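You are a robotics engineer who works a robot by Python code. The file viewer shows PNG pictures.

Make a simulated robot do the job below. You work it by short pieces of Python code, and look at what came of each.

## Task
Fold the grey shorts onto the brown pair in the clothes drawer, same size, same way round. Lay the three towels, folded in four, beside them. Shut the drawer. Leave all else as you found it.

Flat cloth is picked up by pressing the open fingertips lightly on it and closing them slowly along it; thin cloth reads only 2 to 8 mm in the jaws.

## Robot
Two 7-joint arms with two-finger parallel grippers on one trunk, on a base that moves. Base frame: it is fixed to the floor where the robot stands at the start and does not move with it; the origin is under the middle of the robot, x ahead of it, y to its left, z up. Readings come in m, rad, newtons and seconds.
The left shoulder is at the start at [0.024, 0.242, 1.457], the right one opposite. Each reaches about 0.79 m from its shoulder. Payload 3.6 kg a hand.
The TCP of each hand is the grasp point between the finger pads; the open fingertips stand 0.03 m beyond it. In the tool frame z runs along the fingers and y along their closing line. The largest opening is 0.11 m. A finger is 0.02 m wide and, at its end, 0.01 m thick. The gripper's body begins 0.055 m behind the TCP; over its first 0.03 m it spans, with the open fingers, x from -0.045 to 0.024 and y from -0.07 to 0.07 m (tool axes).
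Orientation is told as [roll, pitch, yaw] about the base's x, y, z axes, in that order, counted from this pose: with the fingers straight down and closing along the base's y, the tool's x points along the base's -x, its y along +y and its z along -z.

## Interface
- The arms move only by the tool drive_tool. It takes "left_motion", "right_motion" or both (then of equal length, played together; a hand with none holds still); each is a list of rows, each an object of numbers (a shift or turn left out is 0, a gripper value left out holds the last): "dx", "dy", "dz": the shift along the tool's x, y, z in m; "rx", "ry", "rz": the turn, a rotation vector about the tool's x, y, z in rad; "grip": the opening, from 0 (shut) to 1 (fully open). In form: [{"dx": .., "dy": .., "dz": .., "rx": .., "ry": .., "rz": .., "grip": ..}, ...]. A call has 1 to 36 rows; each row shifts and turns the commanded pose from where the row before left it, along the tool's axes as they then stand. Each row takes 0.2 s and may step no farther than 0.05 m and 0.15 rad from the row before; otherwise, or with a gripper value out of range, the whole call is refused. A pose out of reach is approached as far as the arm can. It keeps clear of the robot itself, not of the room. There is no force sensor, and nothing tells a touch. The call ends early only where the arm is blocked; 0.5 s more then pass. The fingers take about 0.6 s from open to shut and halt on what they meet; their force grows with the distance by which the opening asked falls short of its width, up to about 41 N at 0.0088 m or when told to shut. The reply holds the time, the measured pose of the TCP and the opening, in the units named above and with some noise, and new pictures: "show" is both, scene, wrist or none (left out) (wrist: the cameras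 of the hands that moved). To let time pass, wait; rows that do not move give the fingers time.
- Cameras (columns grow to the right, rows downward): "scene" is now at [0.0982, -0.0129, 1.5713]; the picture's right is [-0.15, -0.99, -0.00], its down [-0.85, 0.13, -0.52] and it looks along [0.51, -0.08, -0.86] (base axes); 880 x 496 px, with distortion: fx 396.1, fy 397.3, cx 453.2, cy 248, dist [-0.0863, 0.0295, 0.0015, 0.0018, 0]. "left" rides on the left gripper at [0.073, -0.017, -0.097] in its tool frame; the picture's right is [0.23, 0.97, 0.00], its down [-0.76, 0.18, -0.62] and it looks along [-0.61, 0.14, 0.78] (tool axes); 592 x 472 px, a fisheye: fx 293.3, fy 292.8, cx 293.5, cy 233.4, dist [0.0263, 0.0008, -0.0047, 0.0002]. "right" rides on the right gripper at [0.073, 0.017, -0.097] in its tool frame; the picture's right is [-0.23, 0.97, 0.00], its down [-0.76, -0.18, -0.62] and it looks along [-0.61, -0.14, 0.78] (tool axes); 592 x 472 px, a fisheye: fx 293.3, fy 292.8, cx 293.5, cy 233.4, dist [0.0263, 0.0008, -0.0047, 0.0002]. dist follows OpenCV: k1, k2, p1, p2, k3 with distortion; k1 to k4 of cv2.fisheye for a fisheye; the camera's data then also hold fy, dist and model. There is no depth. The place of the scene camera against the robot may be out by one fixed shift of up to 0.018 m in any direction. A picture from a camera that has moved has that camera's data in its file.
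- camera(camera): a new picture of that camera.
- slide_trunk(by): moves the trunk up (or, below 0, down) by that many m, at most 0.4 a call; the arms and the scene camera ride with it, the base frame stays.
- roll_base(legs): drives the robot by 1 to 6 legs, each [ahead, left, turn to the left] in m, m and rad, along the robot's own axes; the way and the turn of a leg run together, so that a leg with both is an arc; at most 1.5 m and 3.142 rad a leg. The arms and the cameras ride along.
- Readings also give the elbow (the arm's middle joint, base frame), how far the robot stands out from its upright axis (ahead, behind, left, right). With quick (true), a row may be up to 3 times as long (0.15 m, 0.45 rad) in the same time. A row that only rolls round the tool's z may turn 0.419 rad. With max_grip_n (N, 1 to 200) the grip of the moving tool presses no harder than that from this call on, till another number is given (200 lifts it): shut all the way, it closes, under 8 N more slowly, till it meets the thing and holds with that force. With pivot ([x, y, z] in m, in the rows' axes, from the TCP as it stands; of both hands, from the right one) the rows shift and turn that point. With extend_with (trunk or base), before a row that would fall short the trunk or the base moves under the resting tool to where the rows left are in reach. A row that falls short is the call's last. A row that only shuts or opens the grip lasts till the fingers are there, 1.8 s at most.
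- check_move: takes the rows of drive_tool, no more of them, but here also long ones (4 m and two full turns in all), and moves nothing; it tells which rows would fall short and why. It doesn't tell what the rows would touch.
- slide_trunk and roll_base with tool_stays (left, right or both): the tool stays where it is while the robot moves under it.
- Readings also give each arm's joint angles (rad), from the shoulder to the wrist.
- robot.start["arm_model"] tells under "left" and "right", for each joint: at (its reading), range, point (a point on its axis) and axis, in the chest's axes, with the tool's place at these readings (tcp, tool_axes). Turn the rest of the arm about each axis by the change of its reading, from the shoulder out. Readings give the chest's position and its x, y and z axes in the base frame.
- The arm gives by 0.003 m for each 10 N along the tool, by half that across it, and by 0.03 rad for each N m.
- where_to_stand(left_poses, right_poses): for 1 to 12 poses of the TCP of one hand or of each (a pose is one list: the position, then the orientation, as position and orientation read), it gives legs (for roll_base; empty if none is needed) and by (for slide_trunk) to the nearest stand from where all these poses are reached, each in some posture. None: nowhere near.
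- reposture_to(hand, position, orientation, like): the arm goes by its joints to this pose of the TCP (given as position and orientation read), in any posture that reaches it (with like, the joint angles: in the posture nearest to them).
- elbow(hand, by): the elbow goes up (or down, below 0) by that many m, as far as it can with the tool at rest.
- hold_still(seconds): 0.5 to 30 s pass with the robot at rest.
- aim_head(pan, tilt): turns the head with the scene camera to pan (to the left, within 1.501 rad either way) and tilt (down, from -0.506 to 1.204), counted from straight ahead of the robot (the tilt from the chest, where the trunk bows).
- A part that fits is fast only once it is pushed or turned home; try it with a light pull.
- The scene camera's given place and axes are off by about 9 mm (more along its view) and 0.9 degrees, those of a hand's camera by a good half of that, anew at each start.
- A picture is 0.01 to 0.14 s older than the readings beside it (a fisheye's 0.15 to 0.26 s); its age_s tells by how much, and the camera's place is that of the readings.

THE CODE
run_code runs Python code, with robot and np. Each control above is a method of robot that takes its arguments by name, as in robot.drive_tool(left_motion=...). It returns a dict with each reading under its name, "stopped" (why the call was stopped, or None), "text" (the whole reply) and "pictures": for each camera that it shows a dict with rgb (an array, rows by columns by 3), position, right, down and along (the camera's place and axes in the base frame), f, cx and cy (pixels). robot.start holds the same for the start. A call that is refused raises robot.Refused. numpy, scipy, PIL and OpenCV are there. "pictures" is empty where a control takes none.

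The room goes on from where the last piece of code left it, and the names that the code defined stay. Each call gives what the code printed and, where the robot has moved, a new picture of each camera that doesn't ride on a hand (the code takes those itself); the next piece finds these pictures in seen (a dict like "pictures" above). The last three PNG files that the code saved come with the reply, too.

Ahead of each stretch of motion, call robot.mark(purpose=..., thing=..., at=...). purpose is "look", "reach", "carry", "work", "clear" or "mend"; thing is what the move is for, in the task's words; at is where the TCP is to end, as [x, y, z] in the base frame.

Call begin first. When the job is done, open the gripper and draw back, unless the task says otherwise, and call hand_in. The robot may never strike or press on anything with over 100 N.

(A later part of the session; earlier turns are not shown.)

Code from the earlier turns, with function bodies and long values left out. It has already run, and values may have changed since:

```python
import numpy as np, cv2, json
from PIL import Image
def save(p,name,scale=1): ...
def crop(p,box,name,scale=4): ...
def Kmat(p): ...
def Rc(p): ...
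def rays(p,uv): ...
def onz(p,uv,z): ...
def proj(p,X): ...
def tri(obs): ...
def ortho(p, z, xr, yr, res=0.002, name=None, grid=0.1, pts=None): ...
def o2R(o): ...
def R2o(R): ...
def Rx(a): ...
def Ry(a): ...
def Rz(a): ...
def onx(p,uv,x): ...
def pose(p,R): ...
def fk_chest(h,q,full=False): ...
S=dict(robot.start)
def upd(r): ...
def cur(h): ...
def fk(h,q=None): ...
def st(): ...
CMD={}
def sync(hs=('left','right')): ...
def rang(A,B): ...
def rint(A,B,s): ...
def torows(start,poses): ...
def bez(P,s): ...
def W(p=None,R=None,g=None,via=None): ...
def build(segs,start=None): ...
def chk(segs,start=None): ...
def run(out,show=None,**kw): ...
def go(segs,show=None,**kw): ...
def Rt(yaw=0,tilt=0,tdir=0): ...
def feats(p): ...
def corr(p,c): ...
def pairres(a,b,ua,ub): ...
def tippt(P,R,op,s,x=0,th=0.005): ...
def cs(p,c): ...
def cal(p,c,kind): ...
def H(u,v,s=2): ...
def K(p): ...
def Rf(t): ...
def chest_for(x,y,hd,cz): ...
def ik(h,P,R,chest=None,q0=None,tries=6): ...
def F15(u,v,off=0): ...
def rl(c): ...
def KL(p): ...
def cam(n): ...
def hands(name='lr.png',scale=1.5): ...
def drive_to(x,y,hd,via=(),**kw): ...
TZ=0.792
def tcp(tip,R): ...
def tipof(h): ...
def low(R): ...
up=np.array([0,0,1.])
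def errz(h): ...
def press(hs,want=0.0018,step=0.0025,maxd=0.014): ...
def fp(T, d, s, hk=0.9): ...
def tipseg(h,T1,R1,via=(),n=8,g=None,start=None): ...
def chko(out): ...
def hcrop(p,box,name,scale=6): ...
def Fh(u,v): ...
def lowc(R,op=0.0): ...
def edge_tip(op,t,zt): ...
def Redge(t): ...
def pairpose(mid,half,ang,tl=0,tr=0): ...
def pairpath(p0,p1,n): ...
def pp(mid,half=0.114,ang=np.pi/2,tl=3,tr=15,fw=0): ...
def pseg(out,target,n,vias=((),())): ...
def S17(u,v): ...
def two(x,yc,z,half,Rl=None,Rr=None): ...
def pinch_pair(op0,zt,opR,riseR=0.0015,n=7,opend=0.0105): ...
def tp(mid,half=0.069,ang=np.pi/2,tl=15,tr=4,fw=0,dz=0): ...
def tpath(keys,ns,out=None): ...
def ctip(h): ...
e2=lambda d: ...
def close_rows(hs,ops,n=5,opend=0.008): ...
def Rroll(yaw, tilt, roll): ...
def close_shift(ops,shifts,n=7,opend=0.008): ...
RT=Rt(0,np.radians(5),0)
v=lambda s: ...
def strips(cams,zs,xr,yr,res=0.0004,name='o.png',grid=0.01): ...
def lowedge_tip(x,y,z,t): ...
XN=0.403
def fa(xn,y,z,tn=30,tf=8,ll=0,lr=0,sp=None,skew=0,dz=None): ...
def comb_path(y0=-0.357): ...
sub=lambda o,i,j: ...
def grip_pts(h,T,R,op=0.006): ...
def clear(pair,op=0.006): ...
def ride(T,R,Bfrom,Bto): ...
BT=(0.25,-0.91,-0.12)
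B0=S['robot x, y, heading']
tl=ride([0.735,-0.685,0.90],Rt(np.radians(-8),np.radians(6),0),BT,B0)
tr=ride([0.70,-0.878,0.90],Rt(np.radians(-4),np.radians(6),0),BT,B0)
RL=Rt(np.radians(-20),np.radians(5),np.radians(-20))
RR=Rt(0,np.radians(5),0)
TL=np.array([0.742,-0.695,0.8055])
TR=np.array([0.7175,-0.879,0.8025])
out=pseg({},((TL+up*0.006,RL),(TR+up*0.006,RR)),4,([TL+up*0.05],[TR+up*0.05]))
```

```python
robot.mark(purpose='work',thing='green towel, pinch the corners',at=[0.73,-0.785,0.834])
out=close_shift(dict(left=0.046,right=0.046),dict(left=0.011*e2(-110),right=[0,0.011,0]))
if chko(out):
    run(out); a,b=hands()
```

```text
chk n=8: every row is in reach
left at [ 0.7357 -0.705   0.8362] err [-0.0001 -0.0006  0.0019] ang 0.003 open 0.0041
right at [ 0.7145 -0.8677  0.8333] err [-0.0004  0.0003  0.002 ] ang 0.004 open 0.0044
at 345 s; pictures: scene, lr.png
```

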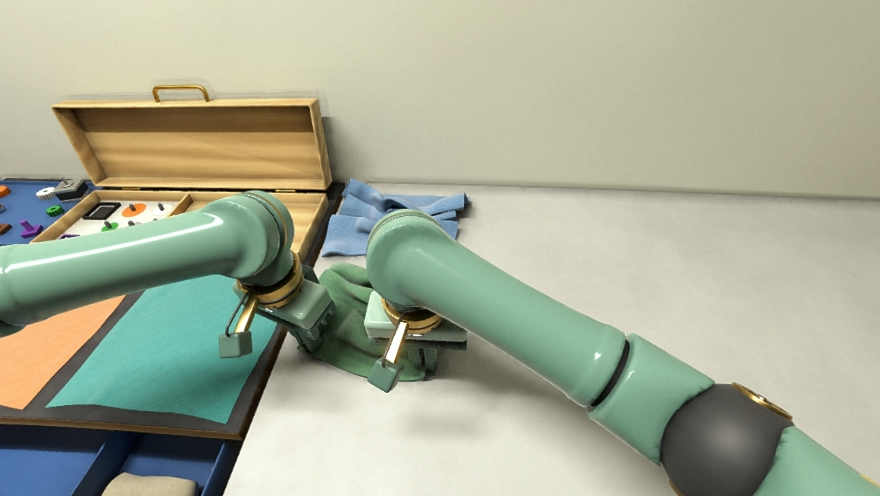

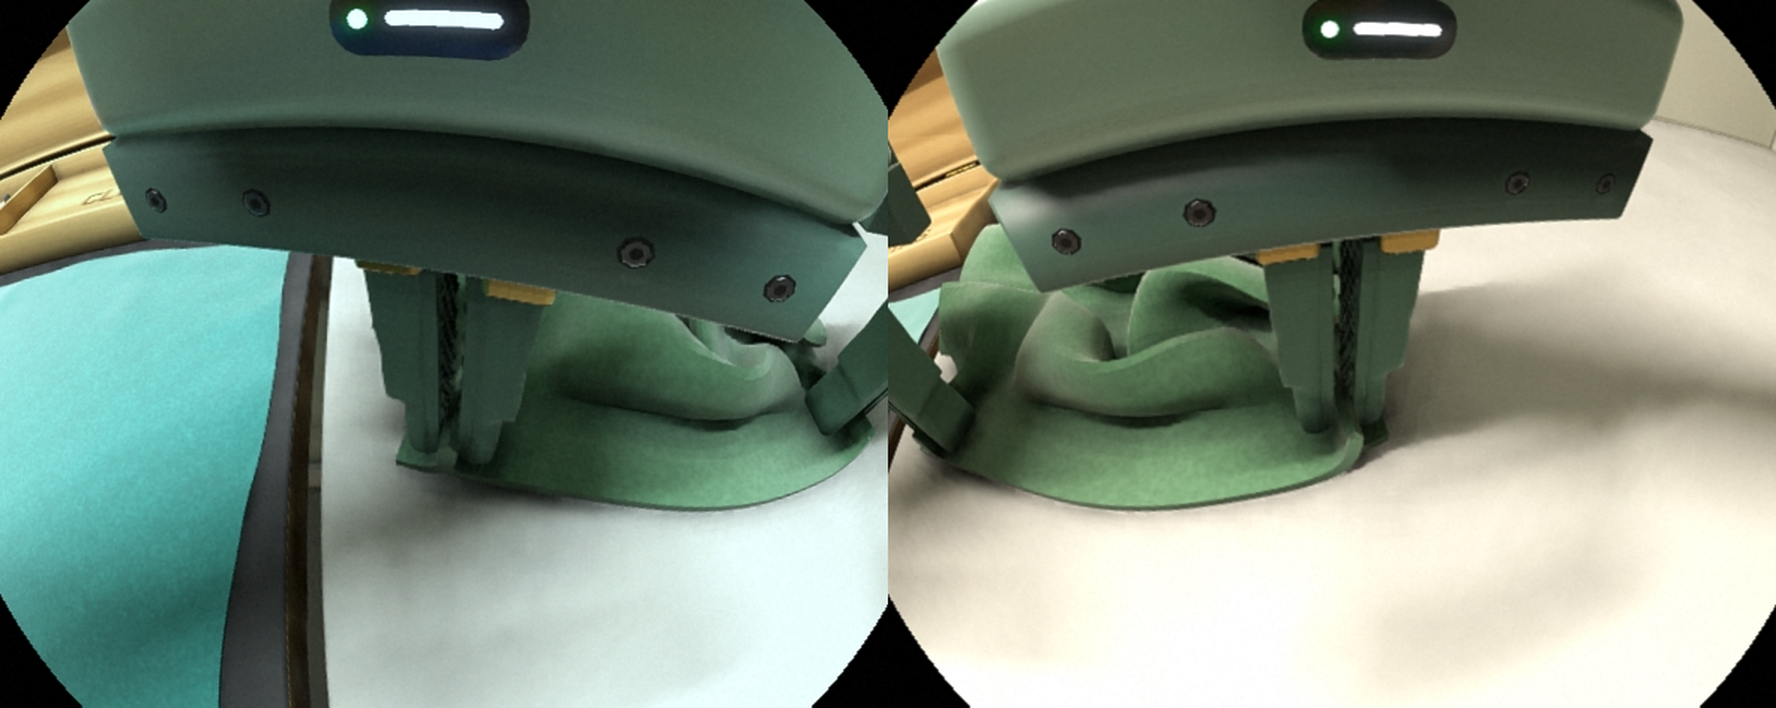

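```python
YC=-0.955
robot.mark(purpose='work',thing='green towel, first fold',at=[0.58,YC,1.195])
r=upd(robot.slide_trunk(by=0.15)); print([l for l in r['text'].split('\n') if any(w in l for w in('reach','block','short','backed'))]); sync()
print(tipof('left'),tipof('right'),S['left_opening'],S['right_opening'])
HF=0.084
for X in (0.575,0.59,0.61):
    out=pseg({},two(X,YC,1.165,HF),10,([np.array([0.70,-0.76,1.14])],[np.array([0.69,-0.926,1.14])]))
    if chko(out):
        run(out); robot.hold_still(seconds=0.5); a,b=hands(); p=cam('scene'); save(p,'s.png',1.5); break
```

```text
[]
[ 0.7391 -0.7059  0.9538] [ 0.718  -0.868   0.9505] 0.0041 0.0044
chk n=10: every row is in reach
left at [ 0.5717 -0.8738  1.1968] err [-0.0007 -0.0028  0.0019] ang 0.003 open 0.0041
right at [ 0.5719 -1.04    1.1962] err [-0.0005 -0.001   0.0013] ang 0.007 open 0.0044
at 352 s; pictures: scene, lr.png, s.png
```

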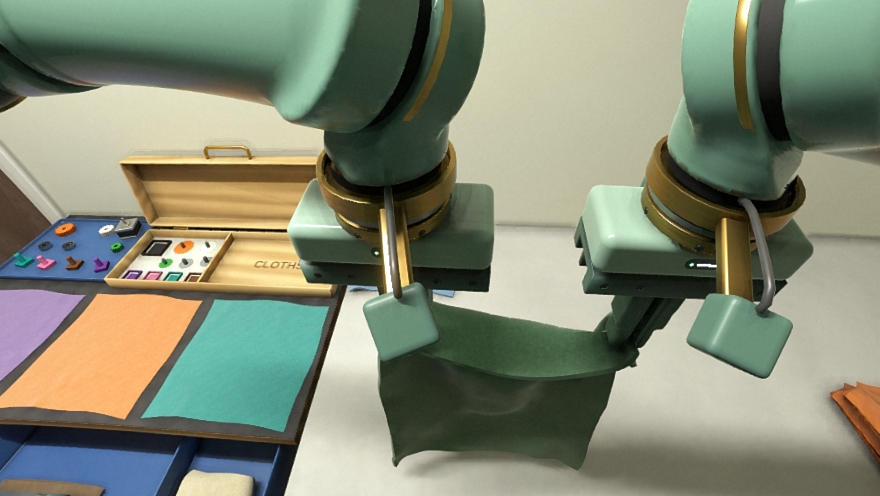

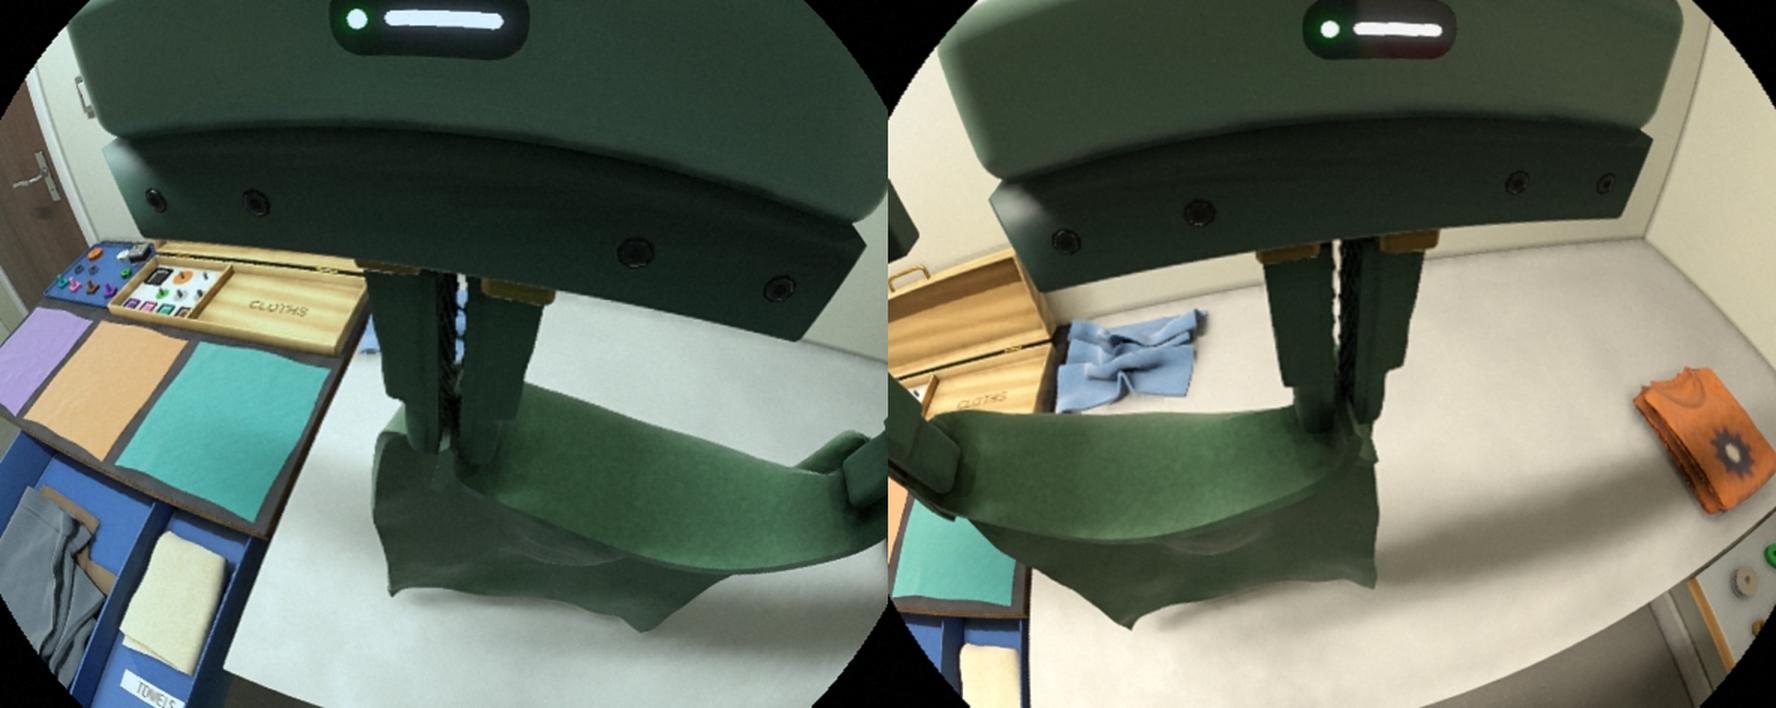

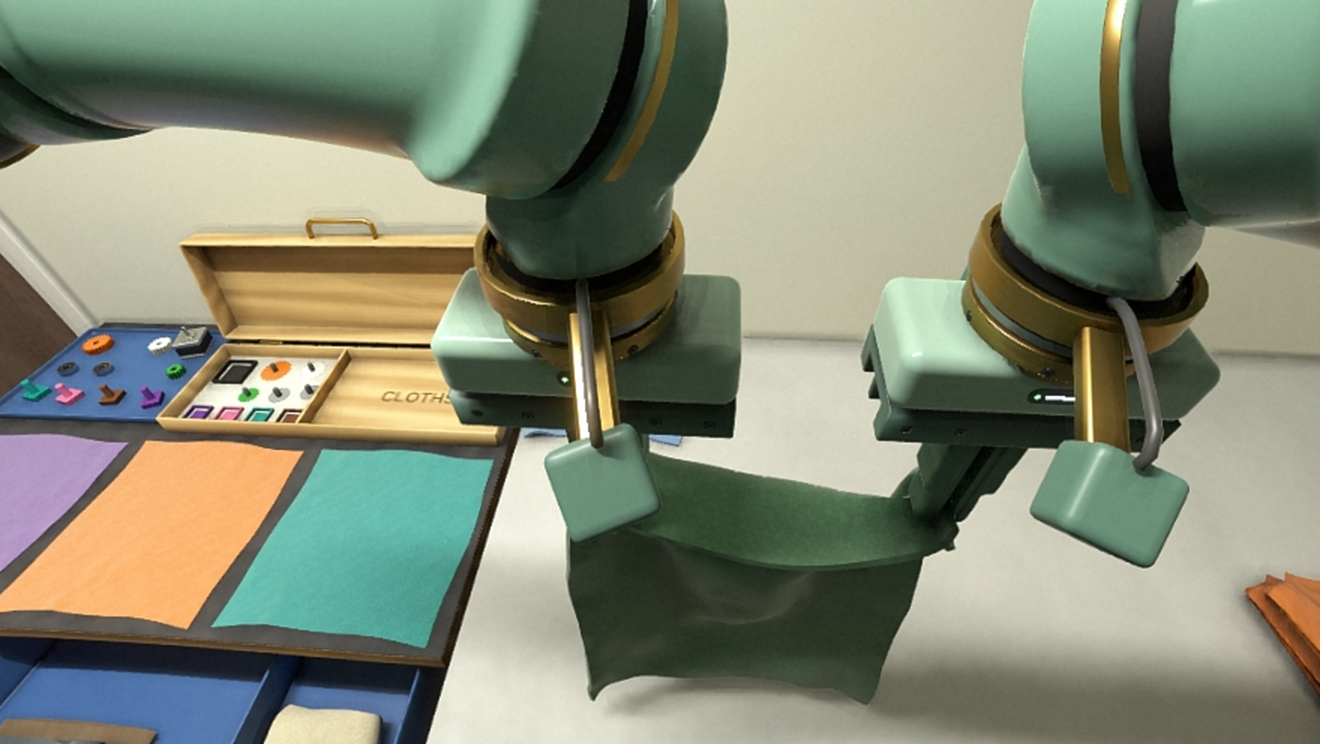

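```python
c1=tri([(p,(592/1.5,700/1.5)),(a,F15(392,596)),(b,F15(1130,629,888))]); c2=tri([(p,(868/1.5,703/1.5)),(a,F15(643,632)),(b,F15(1375,588,888))]); print(c1,c2)
zb=(c1[0][2]+c2[0][2])/2; print('hang',1.166-zb)
HF=0.087
if 0.83<zb<0.875:
    robot.mark(purpose='work',thing='green towel, first fold',at=[0.80,YC,0.96])
    R16=Rt(0,np.radians(16),0)
    out=pseg({},two(0.572,YC,1.125,HF),2)
    pseg(out,two(0.815,YC,0.927,HF,R16,R16),12,([np.array([0.67,YC+HF,1.02])],[np.array([0.67,YC-HF,1.02])]))
    if chko(out):
        run(out); a,b=hands(); p=cam('scene')
        ortho(p,TZ+0.003,(0.52,0.86),(-1.16,-0.76),0.0005,'o.png',0.05)
```

```text
(array([ 0.5754, -0.825 ,  0.8376]), [array([-0.8, -5.4]), array([ 0.8, -2. ]), array([-1.9, -2. ])]) (array([ 0.5819, -1.0775,  0.8419]), [array([-1.7, -1.4]), array([-0.2, -0.4]), array([-1.3, -0.5])])
hang 0.32625821277292977
chk n=14: every row is in reach
left at [ 0.8065 -0.8682  0.9558] err [-0.0002 -0.0002 -0.    ] ang 0.005 open 0.0041
right at [ 0.807  -1.0416  0.9574] err [0.0003 0.0004 0.0016] ang 0.002 open 0.0044
at 356 s; pictures: scene, lr.png, o.png
```

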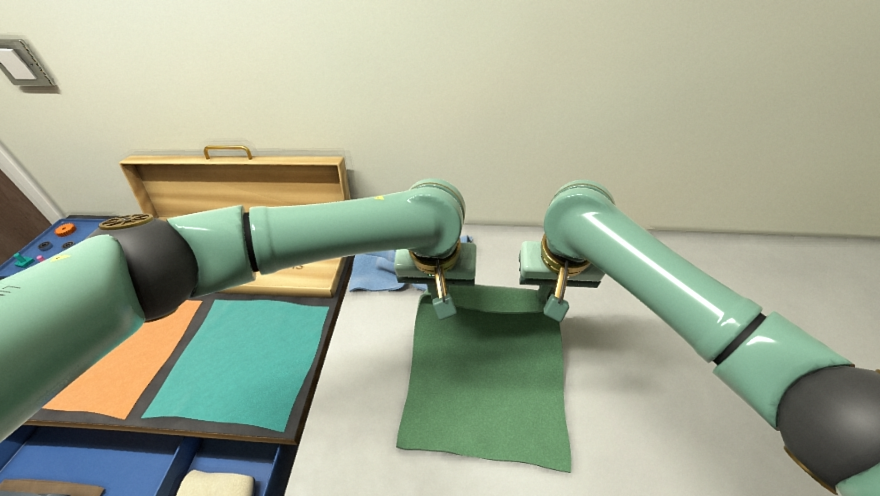

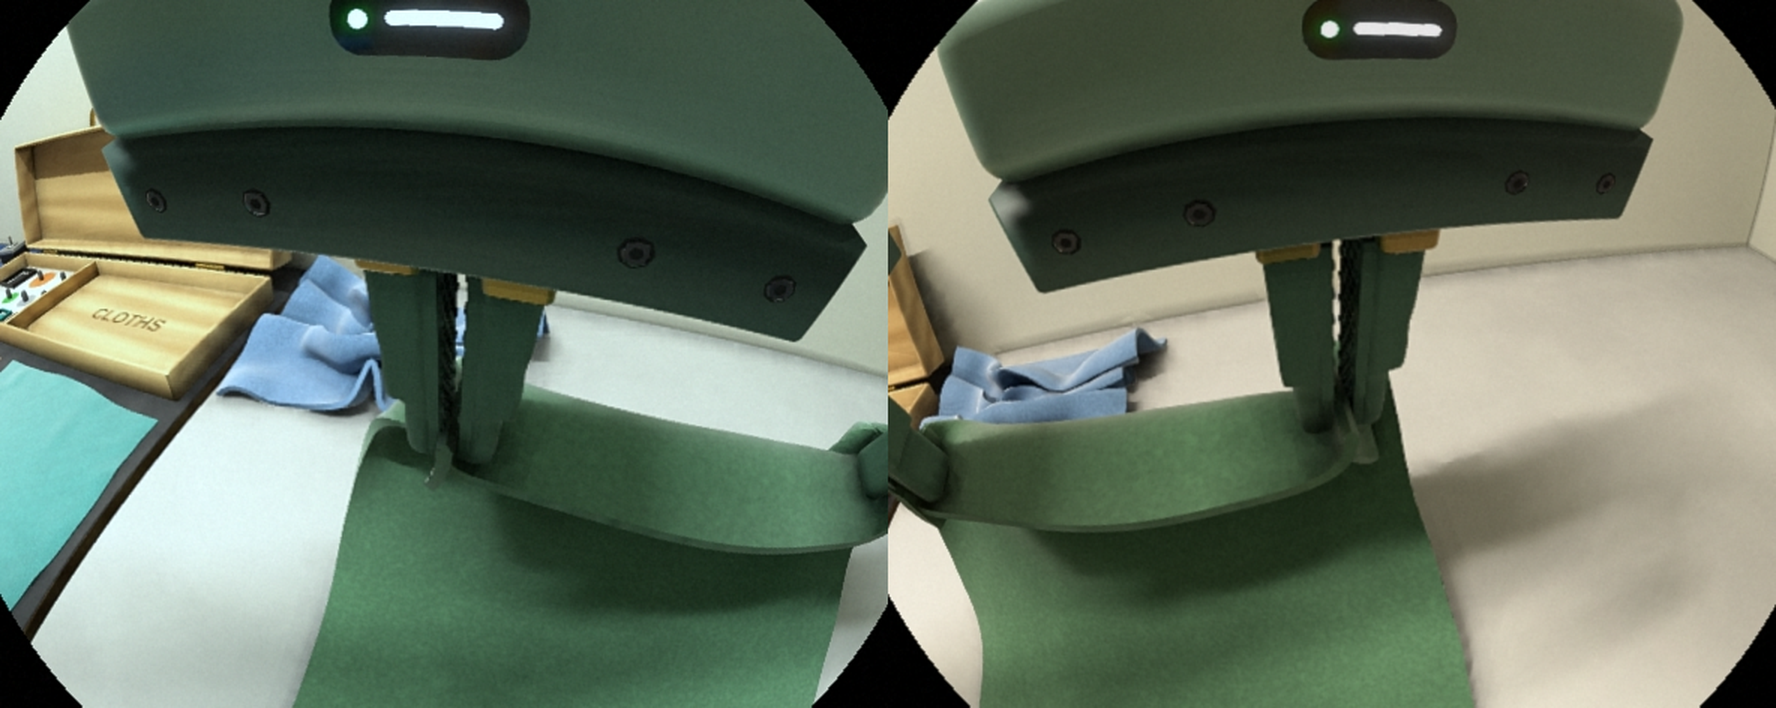

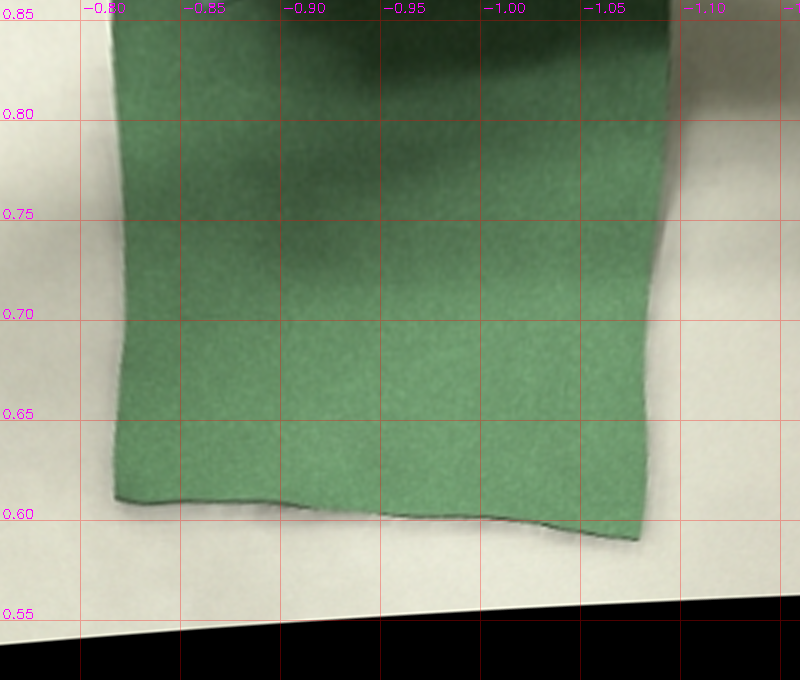

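```python
YC=-0.952; HF=0.089
robot.mark(purpose='work',thing='green towel, first fold',at=[0.638,YC,0.86])
v=lambda s:[np.array([0.725,YC+s*HF,0.94]),np.array([0.66,YC+s*HF,0.90])]
Rk=Rt(np.radians(-3),np.radians(5),0)
out=pseg({},((np.array([0.648,YC+HF,0.833]),Rk),(np.array([0.640,YC-HF,0.831]),Rk)),10,(v(1),v(-1)))
if chko(out):
    run(out); a,b=hands(); p=cam('scene')
    strips([a,b],[0.797,0.822],(0.575,0.675),(-1.10,-0.80),res=0.0004,grid=0.02)
```

```text
chk n=10: every row is in reach
left at [ 0.6442 -0.8641  0.8643] err [-0.0012 -0.0011  0.0014] ang 0.009 open 0.0041
right at [ 0.6362 -1.0394  0.8628] err [-0.0012  0.0016  0.0019] ang 0.008 open 0.0044
at 359 s; pictures: scene, lr.png, o.png
```

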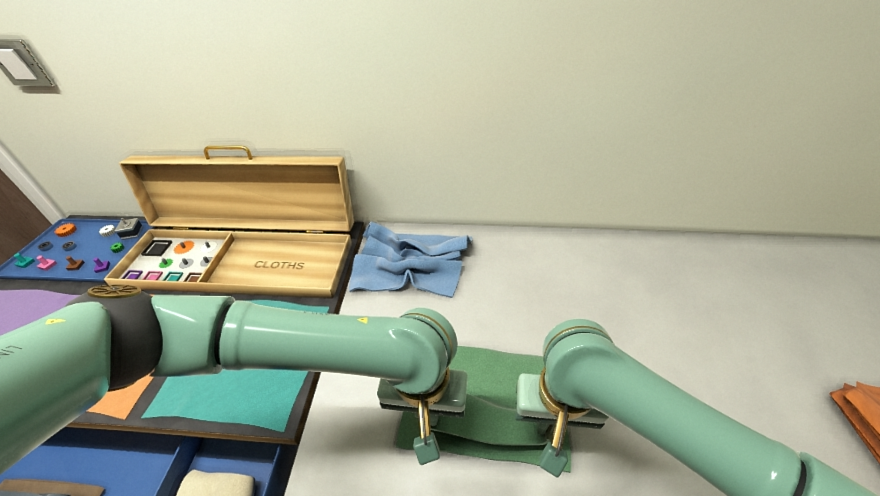

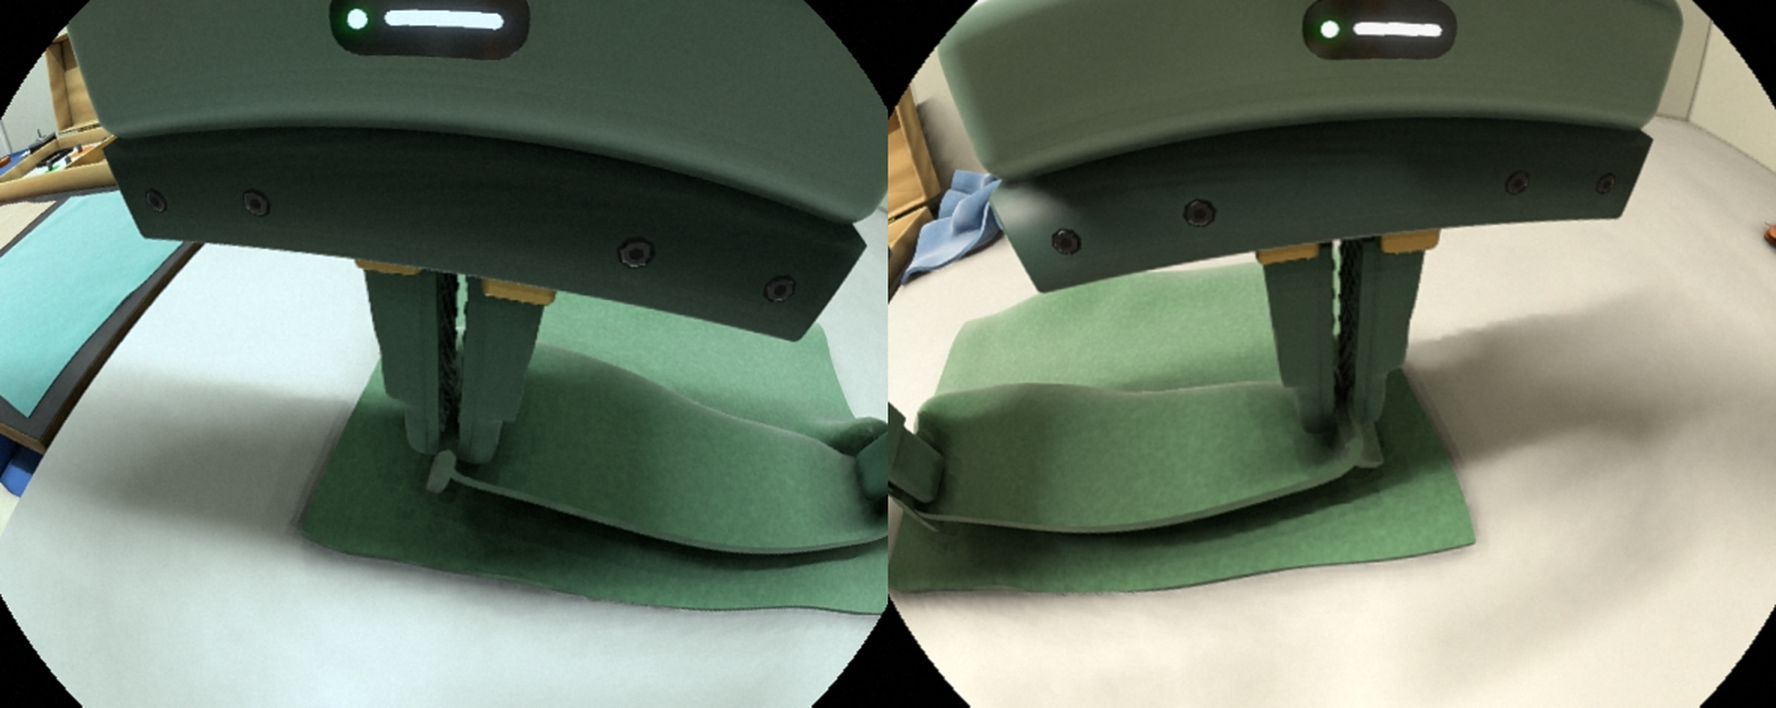

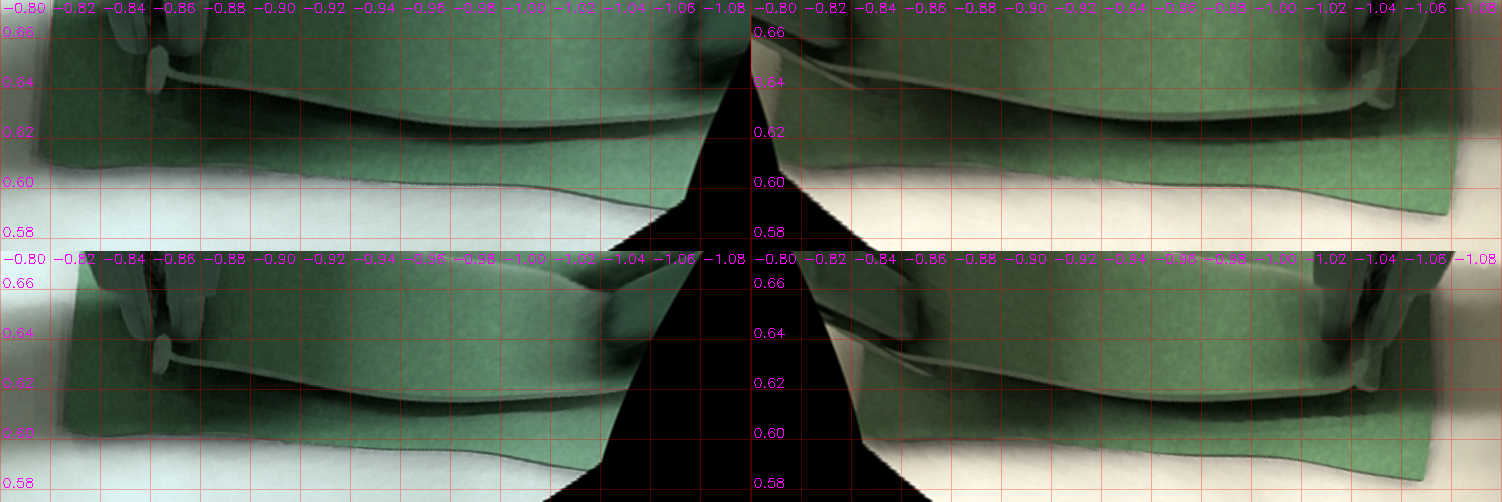

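```python
HF=0.088
robot.mark(purpose='work',thing='green towel, first fold',at=[0.638,YC,0.838])
out=pseg({},((np.array([0.6445,YC+HF,0.8095]),Rk),(np.array([0.6365,YC-HF,0.8068]),Rk)),3)
n=6
for h,s in(('left',1),('right',-1)):
    p0,R_=out[h][-1][:2]
    out[h]+=[(p0+s*0.021*i/n*e2(87),R_,(0.004+0.042*i/n)/0.11) for i in range(1,n+1)]
run(out)
robot.mark(purpose='reach',thing='green towel, middle of the strip',at=[0.59,YC,0.87])
out=pseg({},((np.array([0.685,YC+0.10,0.875]),RT),(np.array([0.61,YC-0.105,0.875]),Rt(0,np.radians(12),0))),3,([ctip('left')+up*0.04],[ctip('right')+up*0.04]))
run(out); a,b=hands(); p=cam('scene')
strips([p],[0.797],(0.56,0.83),(-1.13,-0.77),res=0.0004,grid=0.02)
strips([a,b],[0.797],(0.56,0.82),(-1.12,-0.78),res=0.0004,grid=0.02,name='o2.png')
```

```text
left at [ 0.6417 -0.8424  0.8408] err [-0.0013  0.0006  0.0014] ang 0.008 open 0.0462
right at [ 0.6317 -1.0607  0.8386] err [-0.0011  0.0003  0.0019] ang 0.007 open 0.0462
left at [ 0.6816 -0.8521  0.906 ] err [-0.0008 -0.0001  0.0011] ang 0.006 open 0.0462
right at [ 0.6029 -1.0565  0.9065] err [-0.0009  0.0005  0.0022] ang 0.005 open 0.0462
at 362 s; pictures: scene, lr.png, o.png, o2.png
```

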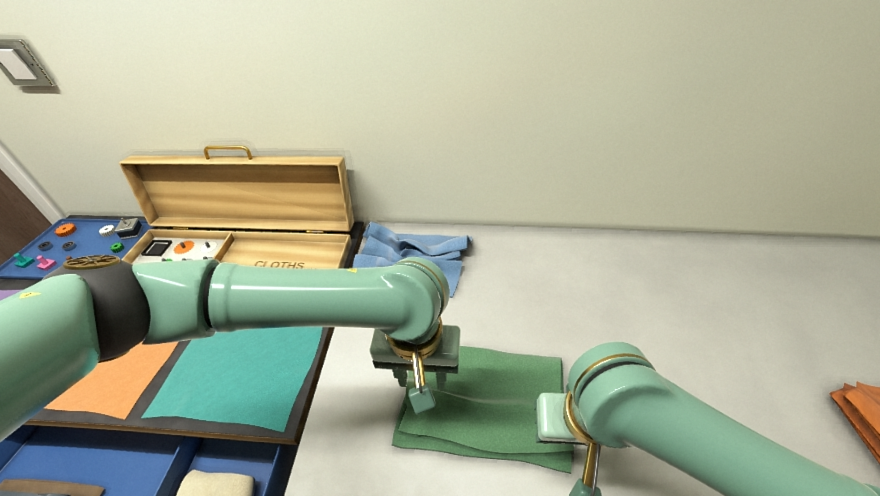

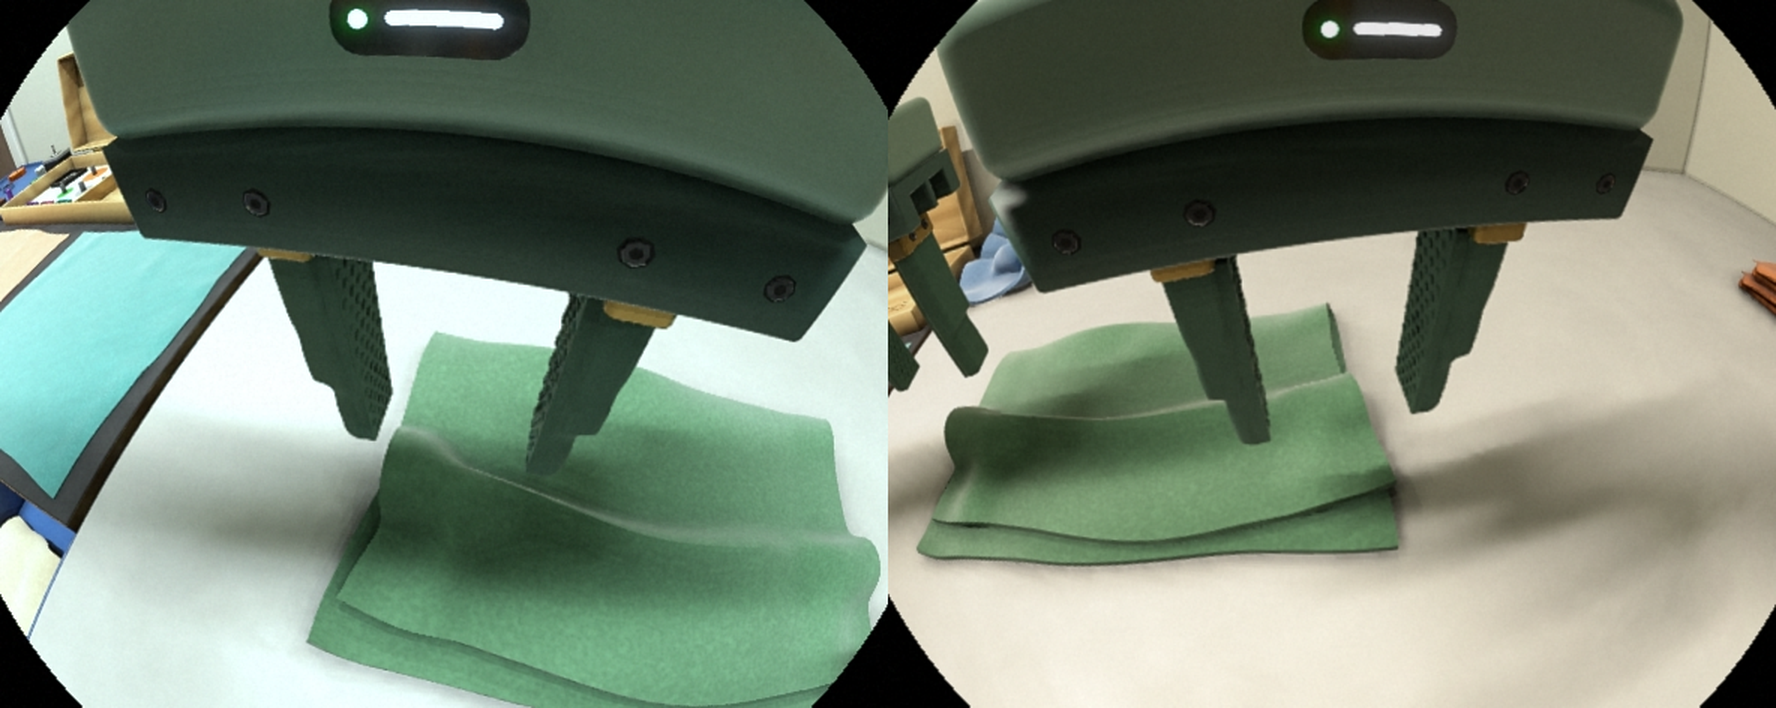

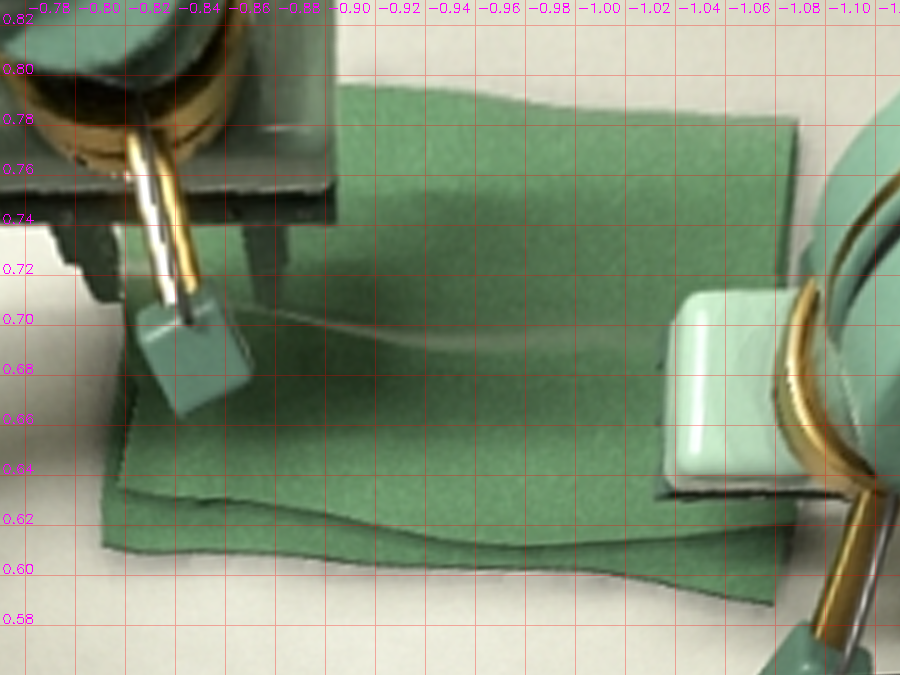

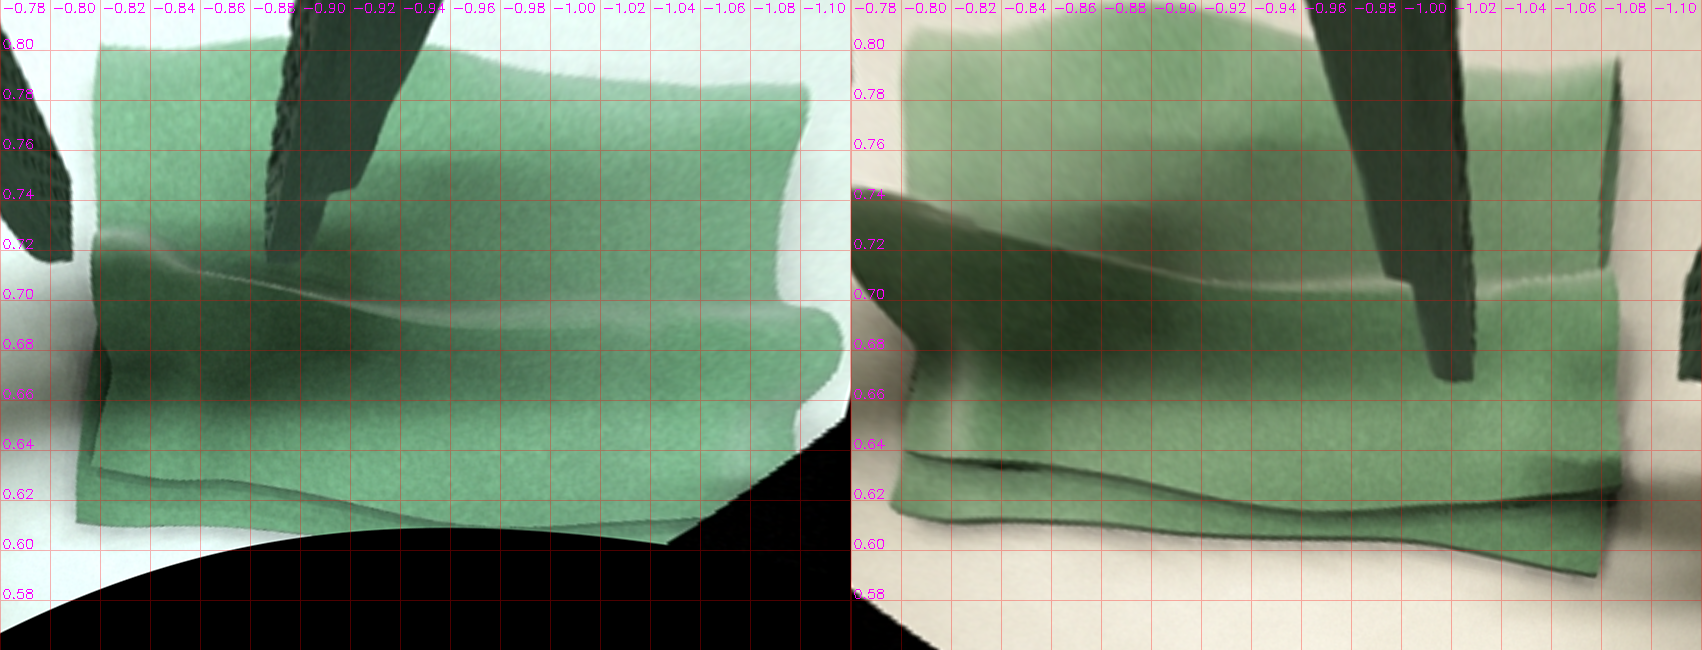

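```python
YM=-0.949; yw=np.radians(-2)
RL=Rt(yw,np.radians(10),yw); RR=Rt(yw,np.radians(33),yw)
TR=lowedge_tip(0.5993,YM,0.812,33); TL=np.array([0.763,YM-0.004,0.83])
out=dict(left=tipseg('left',TL,RL,via=[np.array([0.765,YM+0.08,0.875]),TL+up*0.03],n=7),
         right=tipseg('right',TR,RR,via=[np.array([0.59,YM-0.10,0.87]),TR+[-0.015,-0.01,0.035]],n=7))
out['right'][1]=(out['right'][1][0],out['right'][1][1],0.052/0.11)
def zoomR(name='z.png',g=0.7):
    b=cam('right'); im=b['rgb'][::-1,::-1].astype(float)[230:340,200:400]
    c=np.clip(255*(im/np.percentile(im,99))**g,0,255).astype(np.uint8); Image.fromarray(c).resize((1600,880),Image.BICUBIC).save(name); return b
if chko(out):
    run(out); a,b=hands(); zoomR()
    ortho(b,0.8025,(0.57,0.66),(YM-0.08,YM+0.08),0.0002,'o.png',0.01,pts=[(0.6015,YM+0.031),(0.5995,YM-0.031)])
```

```text
chk n=7: every row is in reach
left at [ 0.7567 -0.9524  0.8602] err [-0.0011  0.0004  0.0007] ang 0.008 open 0.0462
right at [ 0.5904 -0.948   0.8451] err [-0.001   0.0004  0.0025] ang 0.004 open 0.0522
at 364 s; pictures: scene, lr.png, z.png, o.png
```

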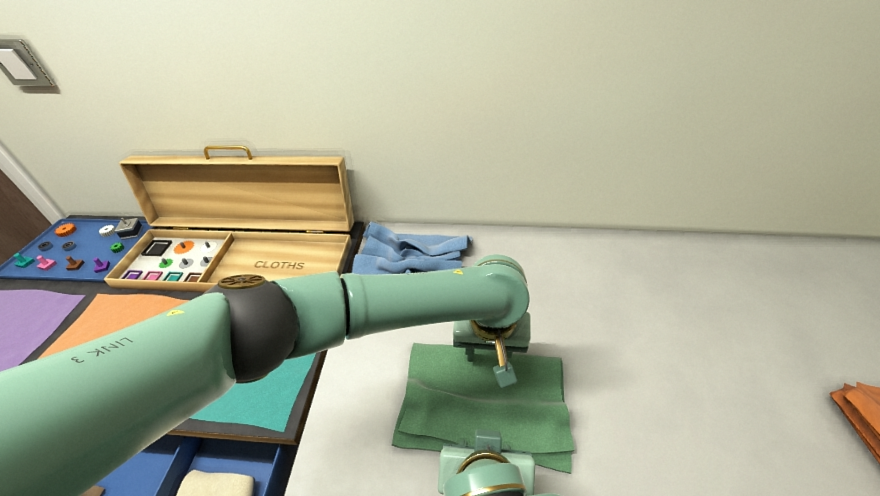

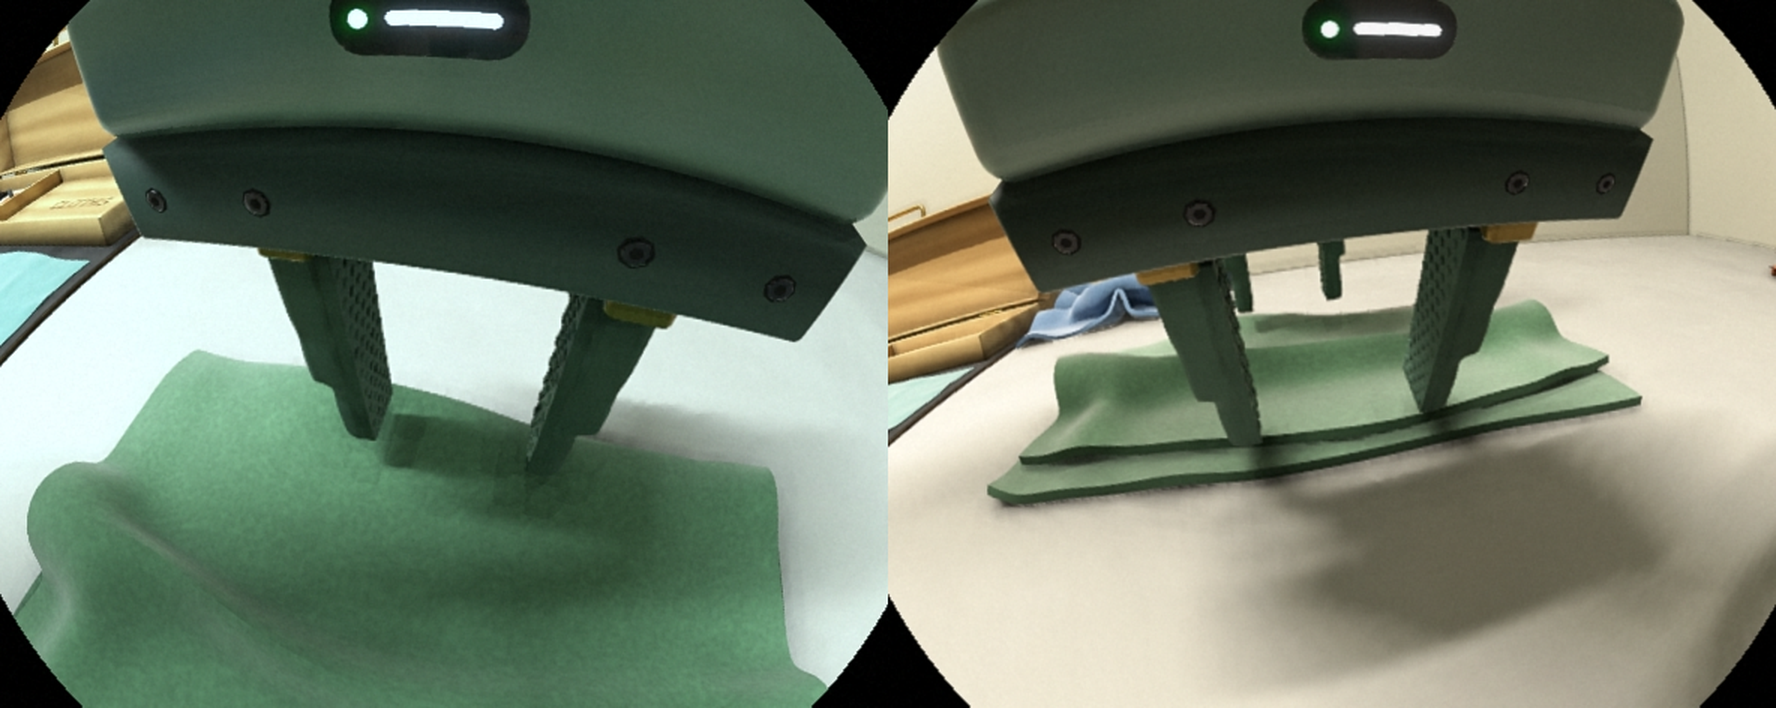

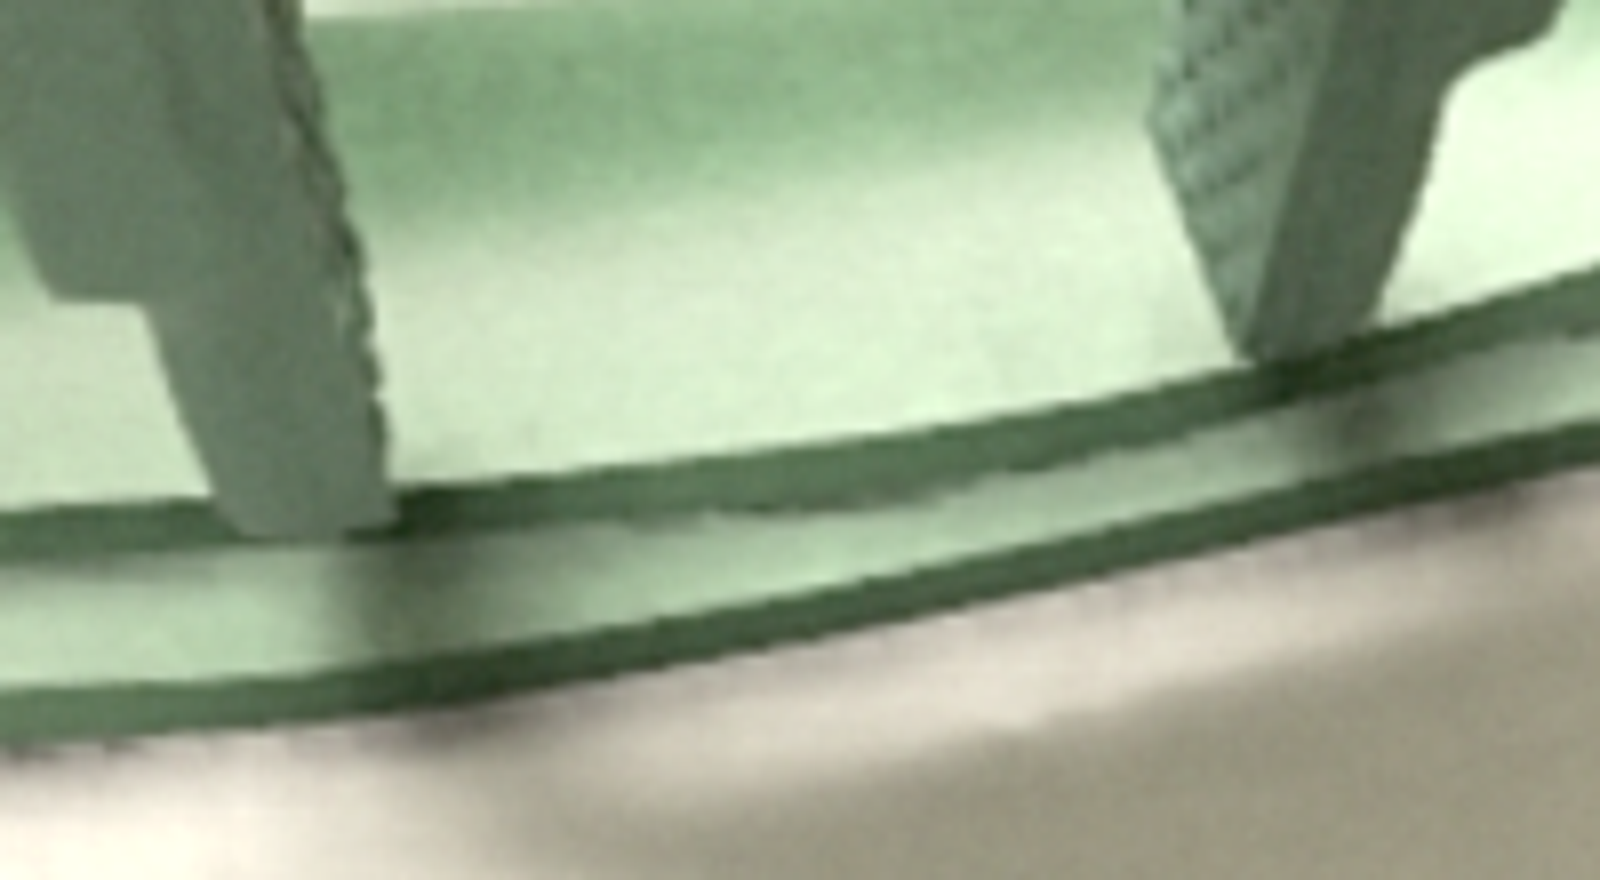

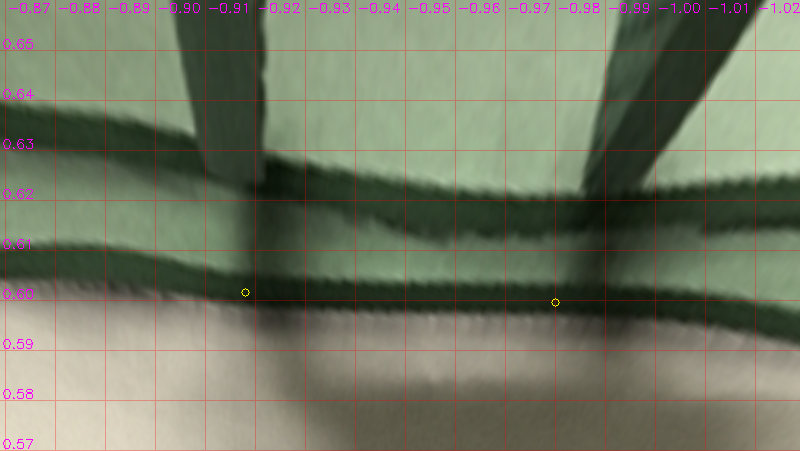

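```python
robot.mark(purpose='work',thing='green towel, second fold',at=[0.595,YM,0.832])
TR=lowedge_tip(0.6023,YM,0.8002,33); TL=np.array([0.762,YM-0.004,0.8095])
run(dict(left=tipseg('left',TL,RL,n=3),right=tipseg('right',TR,RR,n=3)))
press(['left','right'],want=0.0016)
a,b=hands(); zoomR()
```

```text
left at [ 0.7563 -0.9527  0.8412] err [-0.0005  0.0001  0.0022] ang 0.008 open 0.0462
right at [ 0.5937 -0.9485  0.8338] err [-0.0007 -0.0001  0.003 ] ang 0.003 open 0.0522
contact {'left': (np.float64(0.0022), np.float64(0.8099)), 'right': (np.float64(0.003), np.float64(0.8032))}
at 365 s; pictures: scene, lr.png, z.png
```

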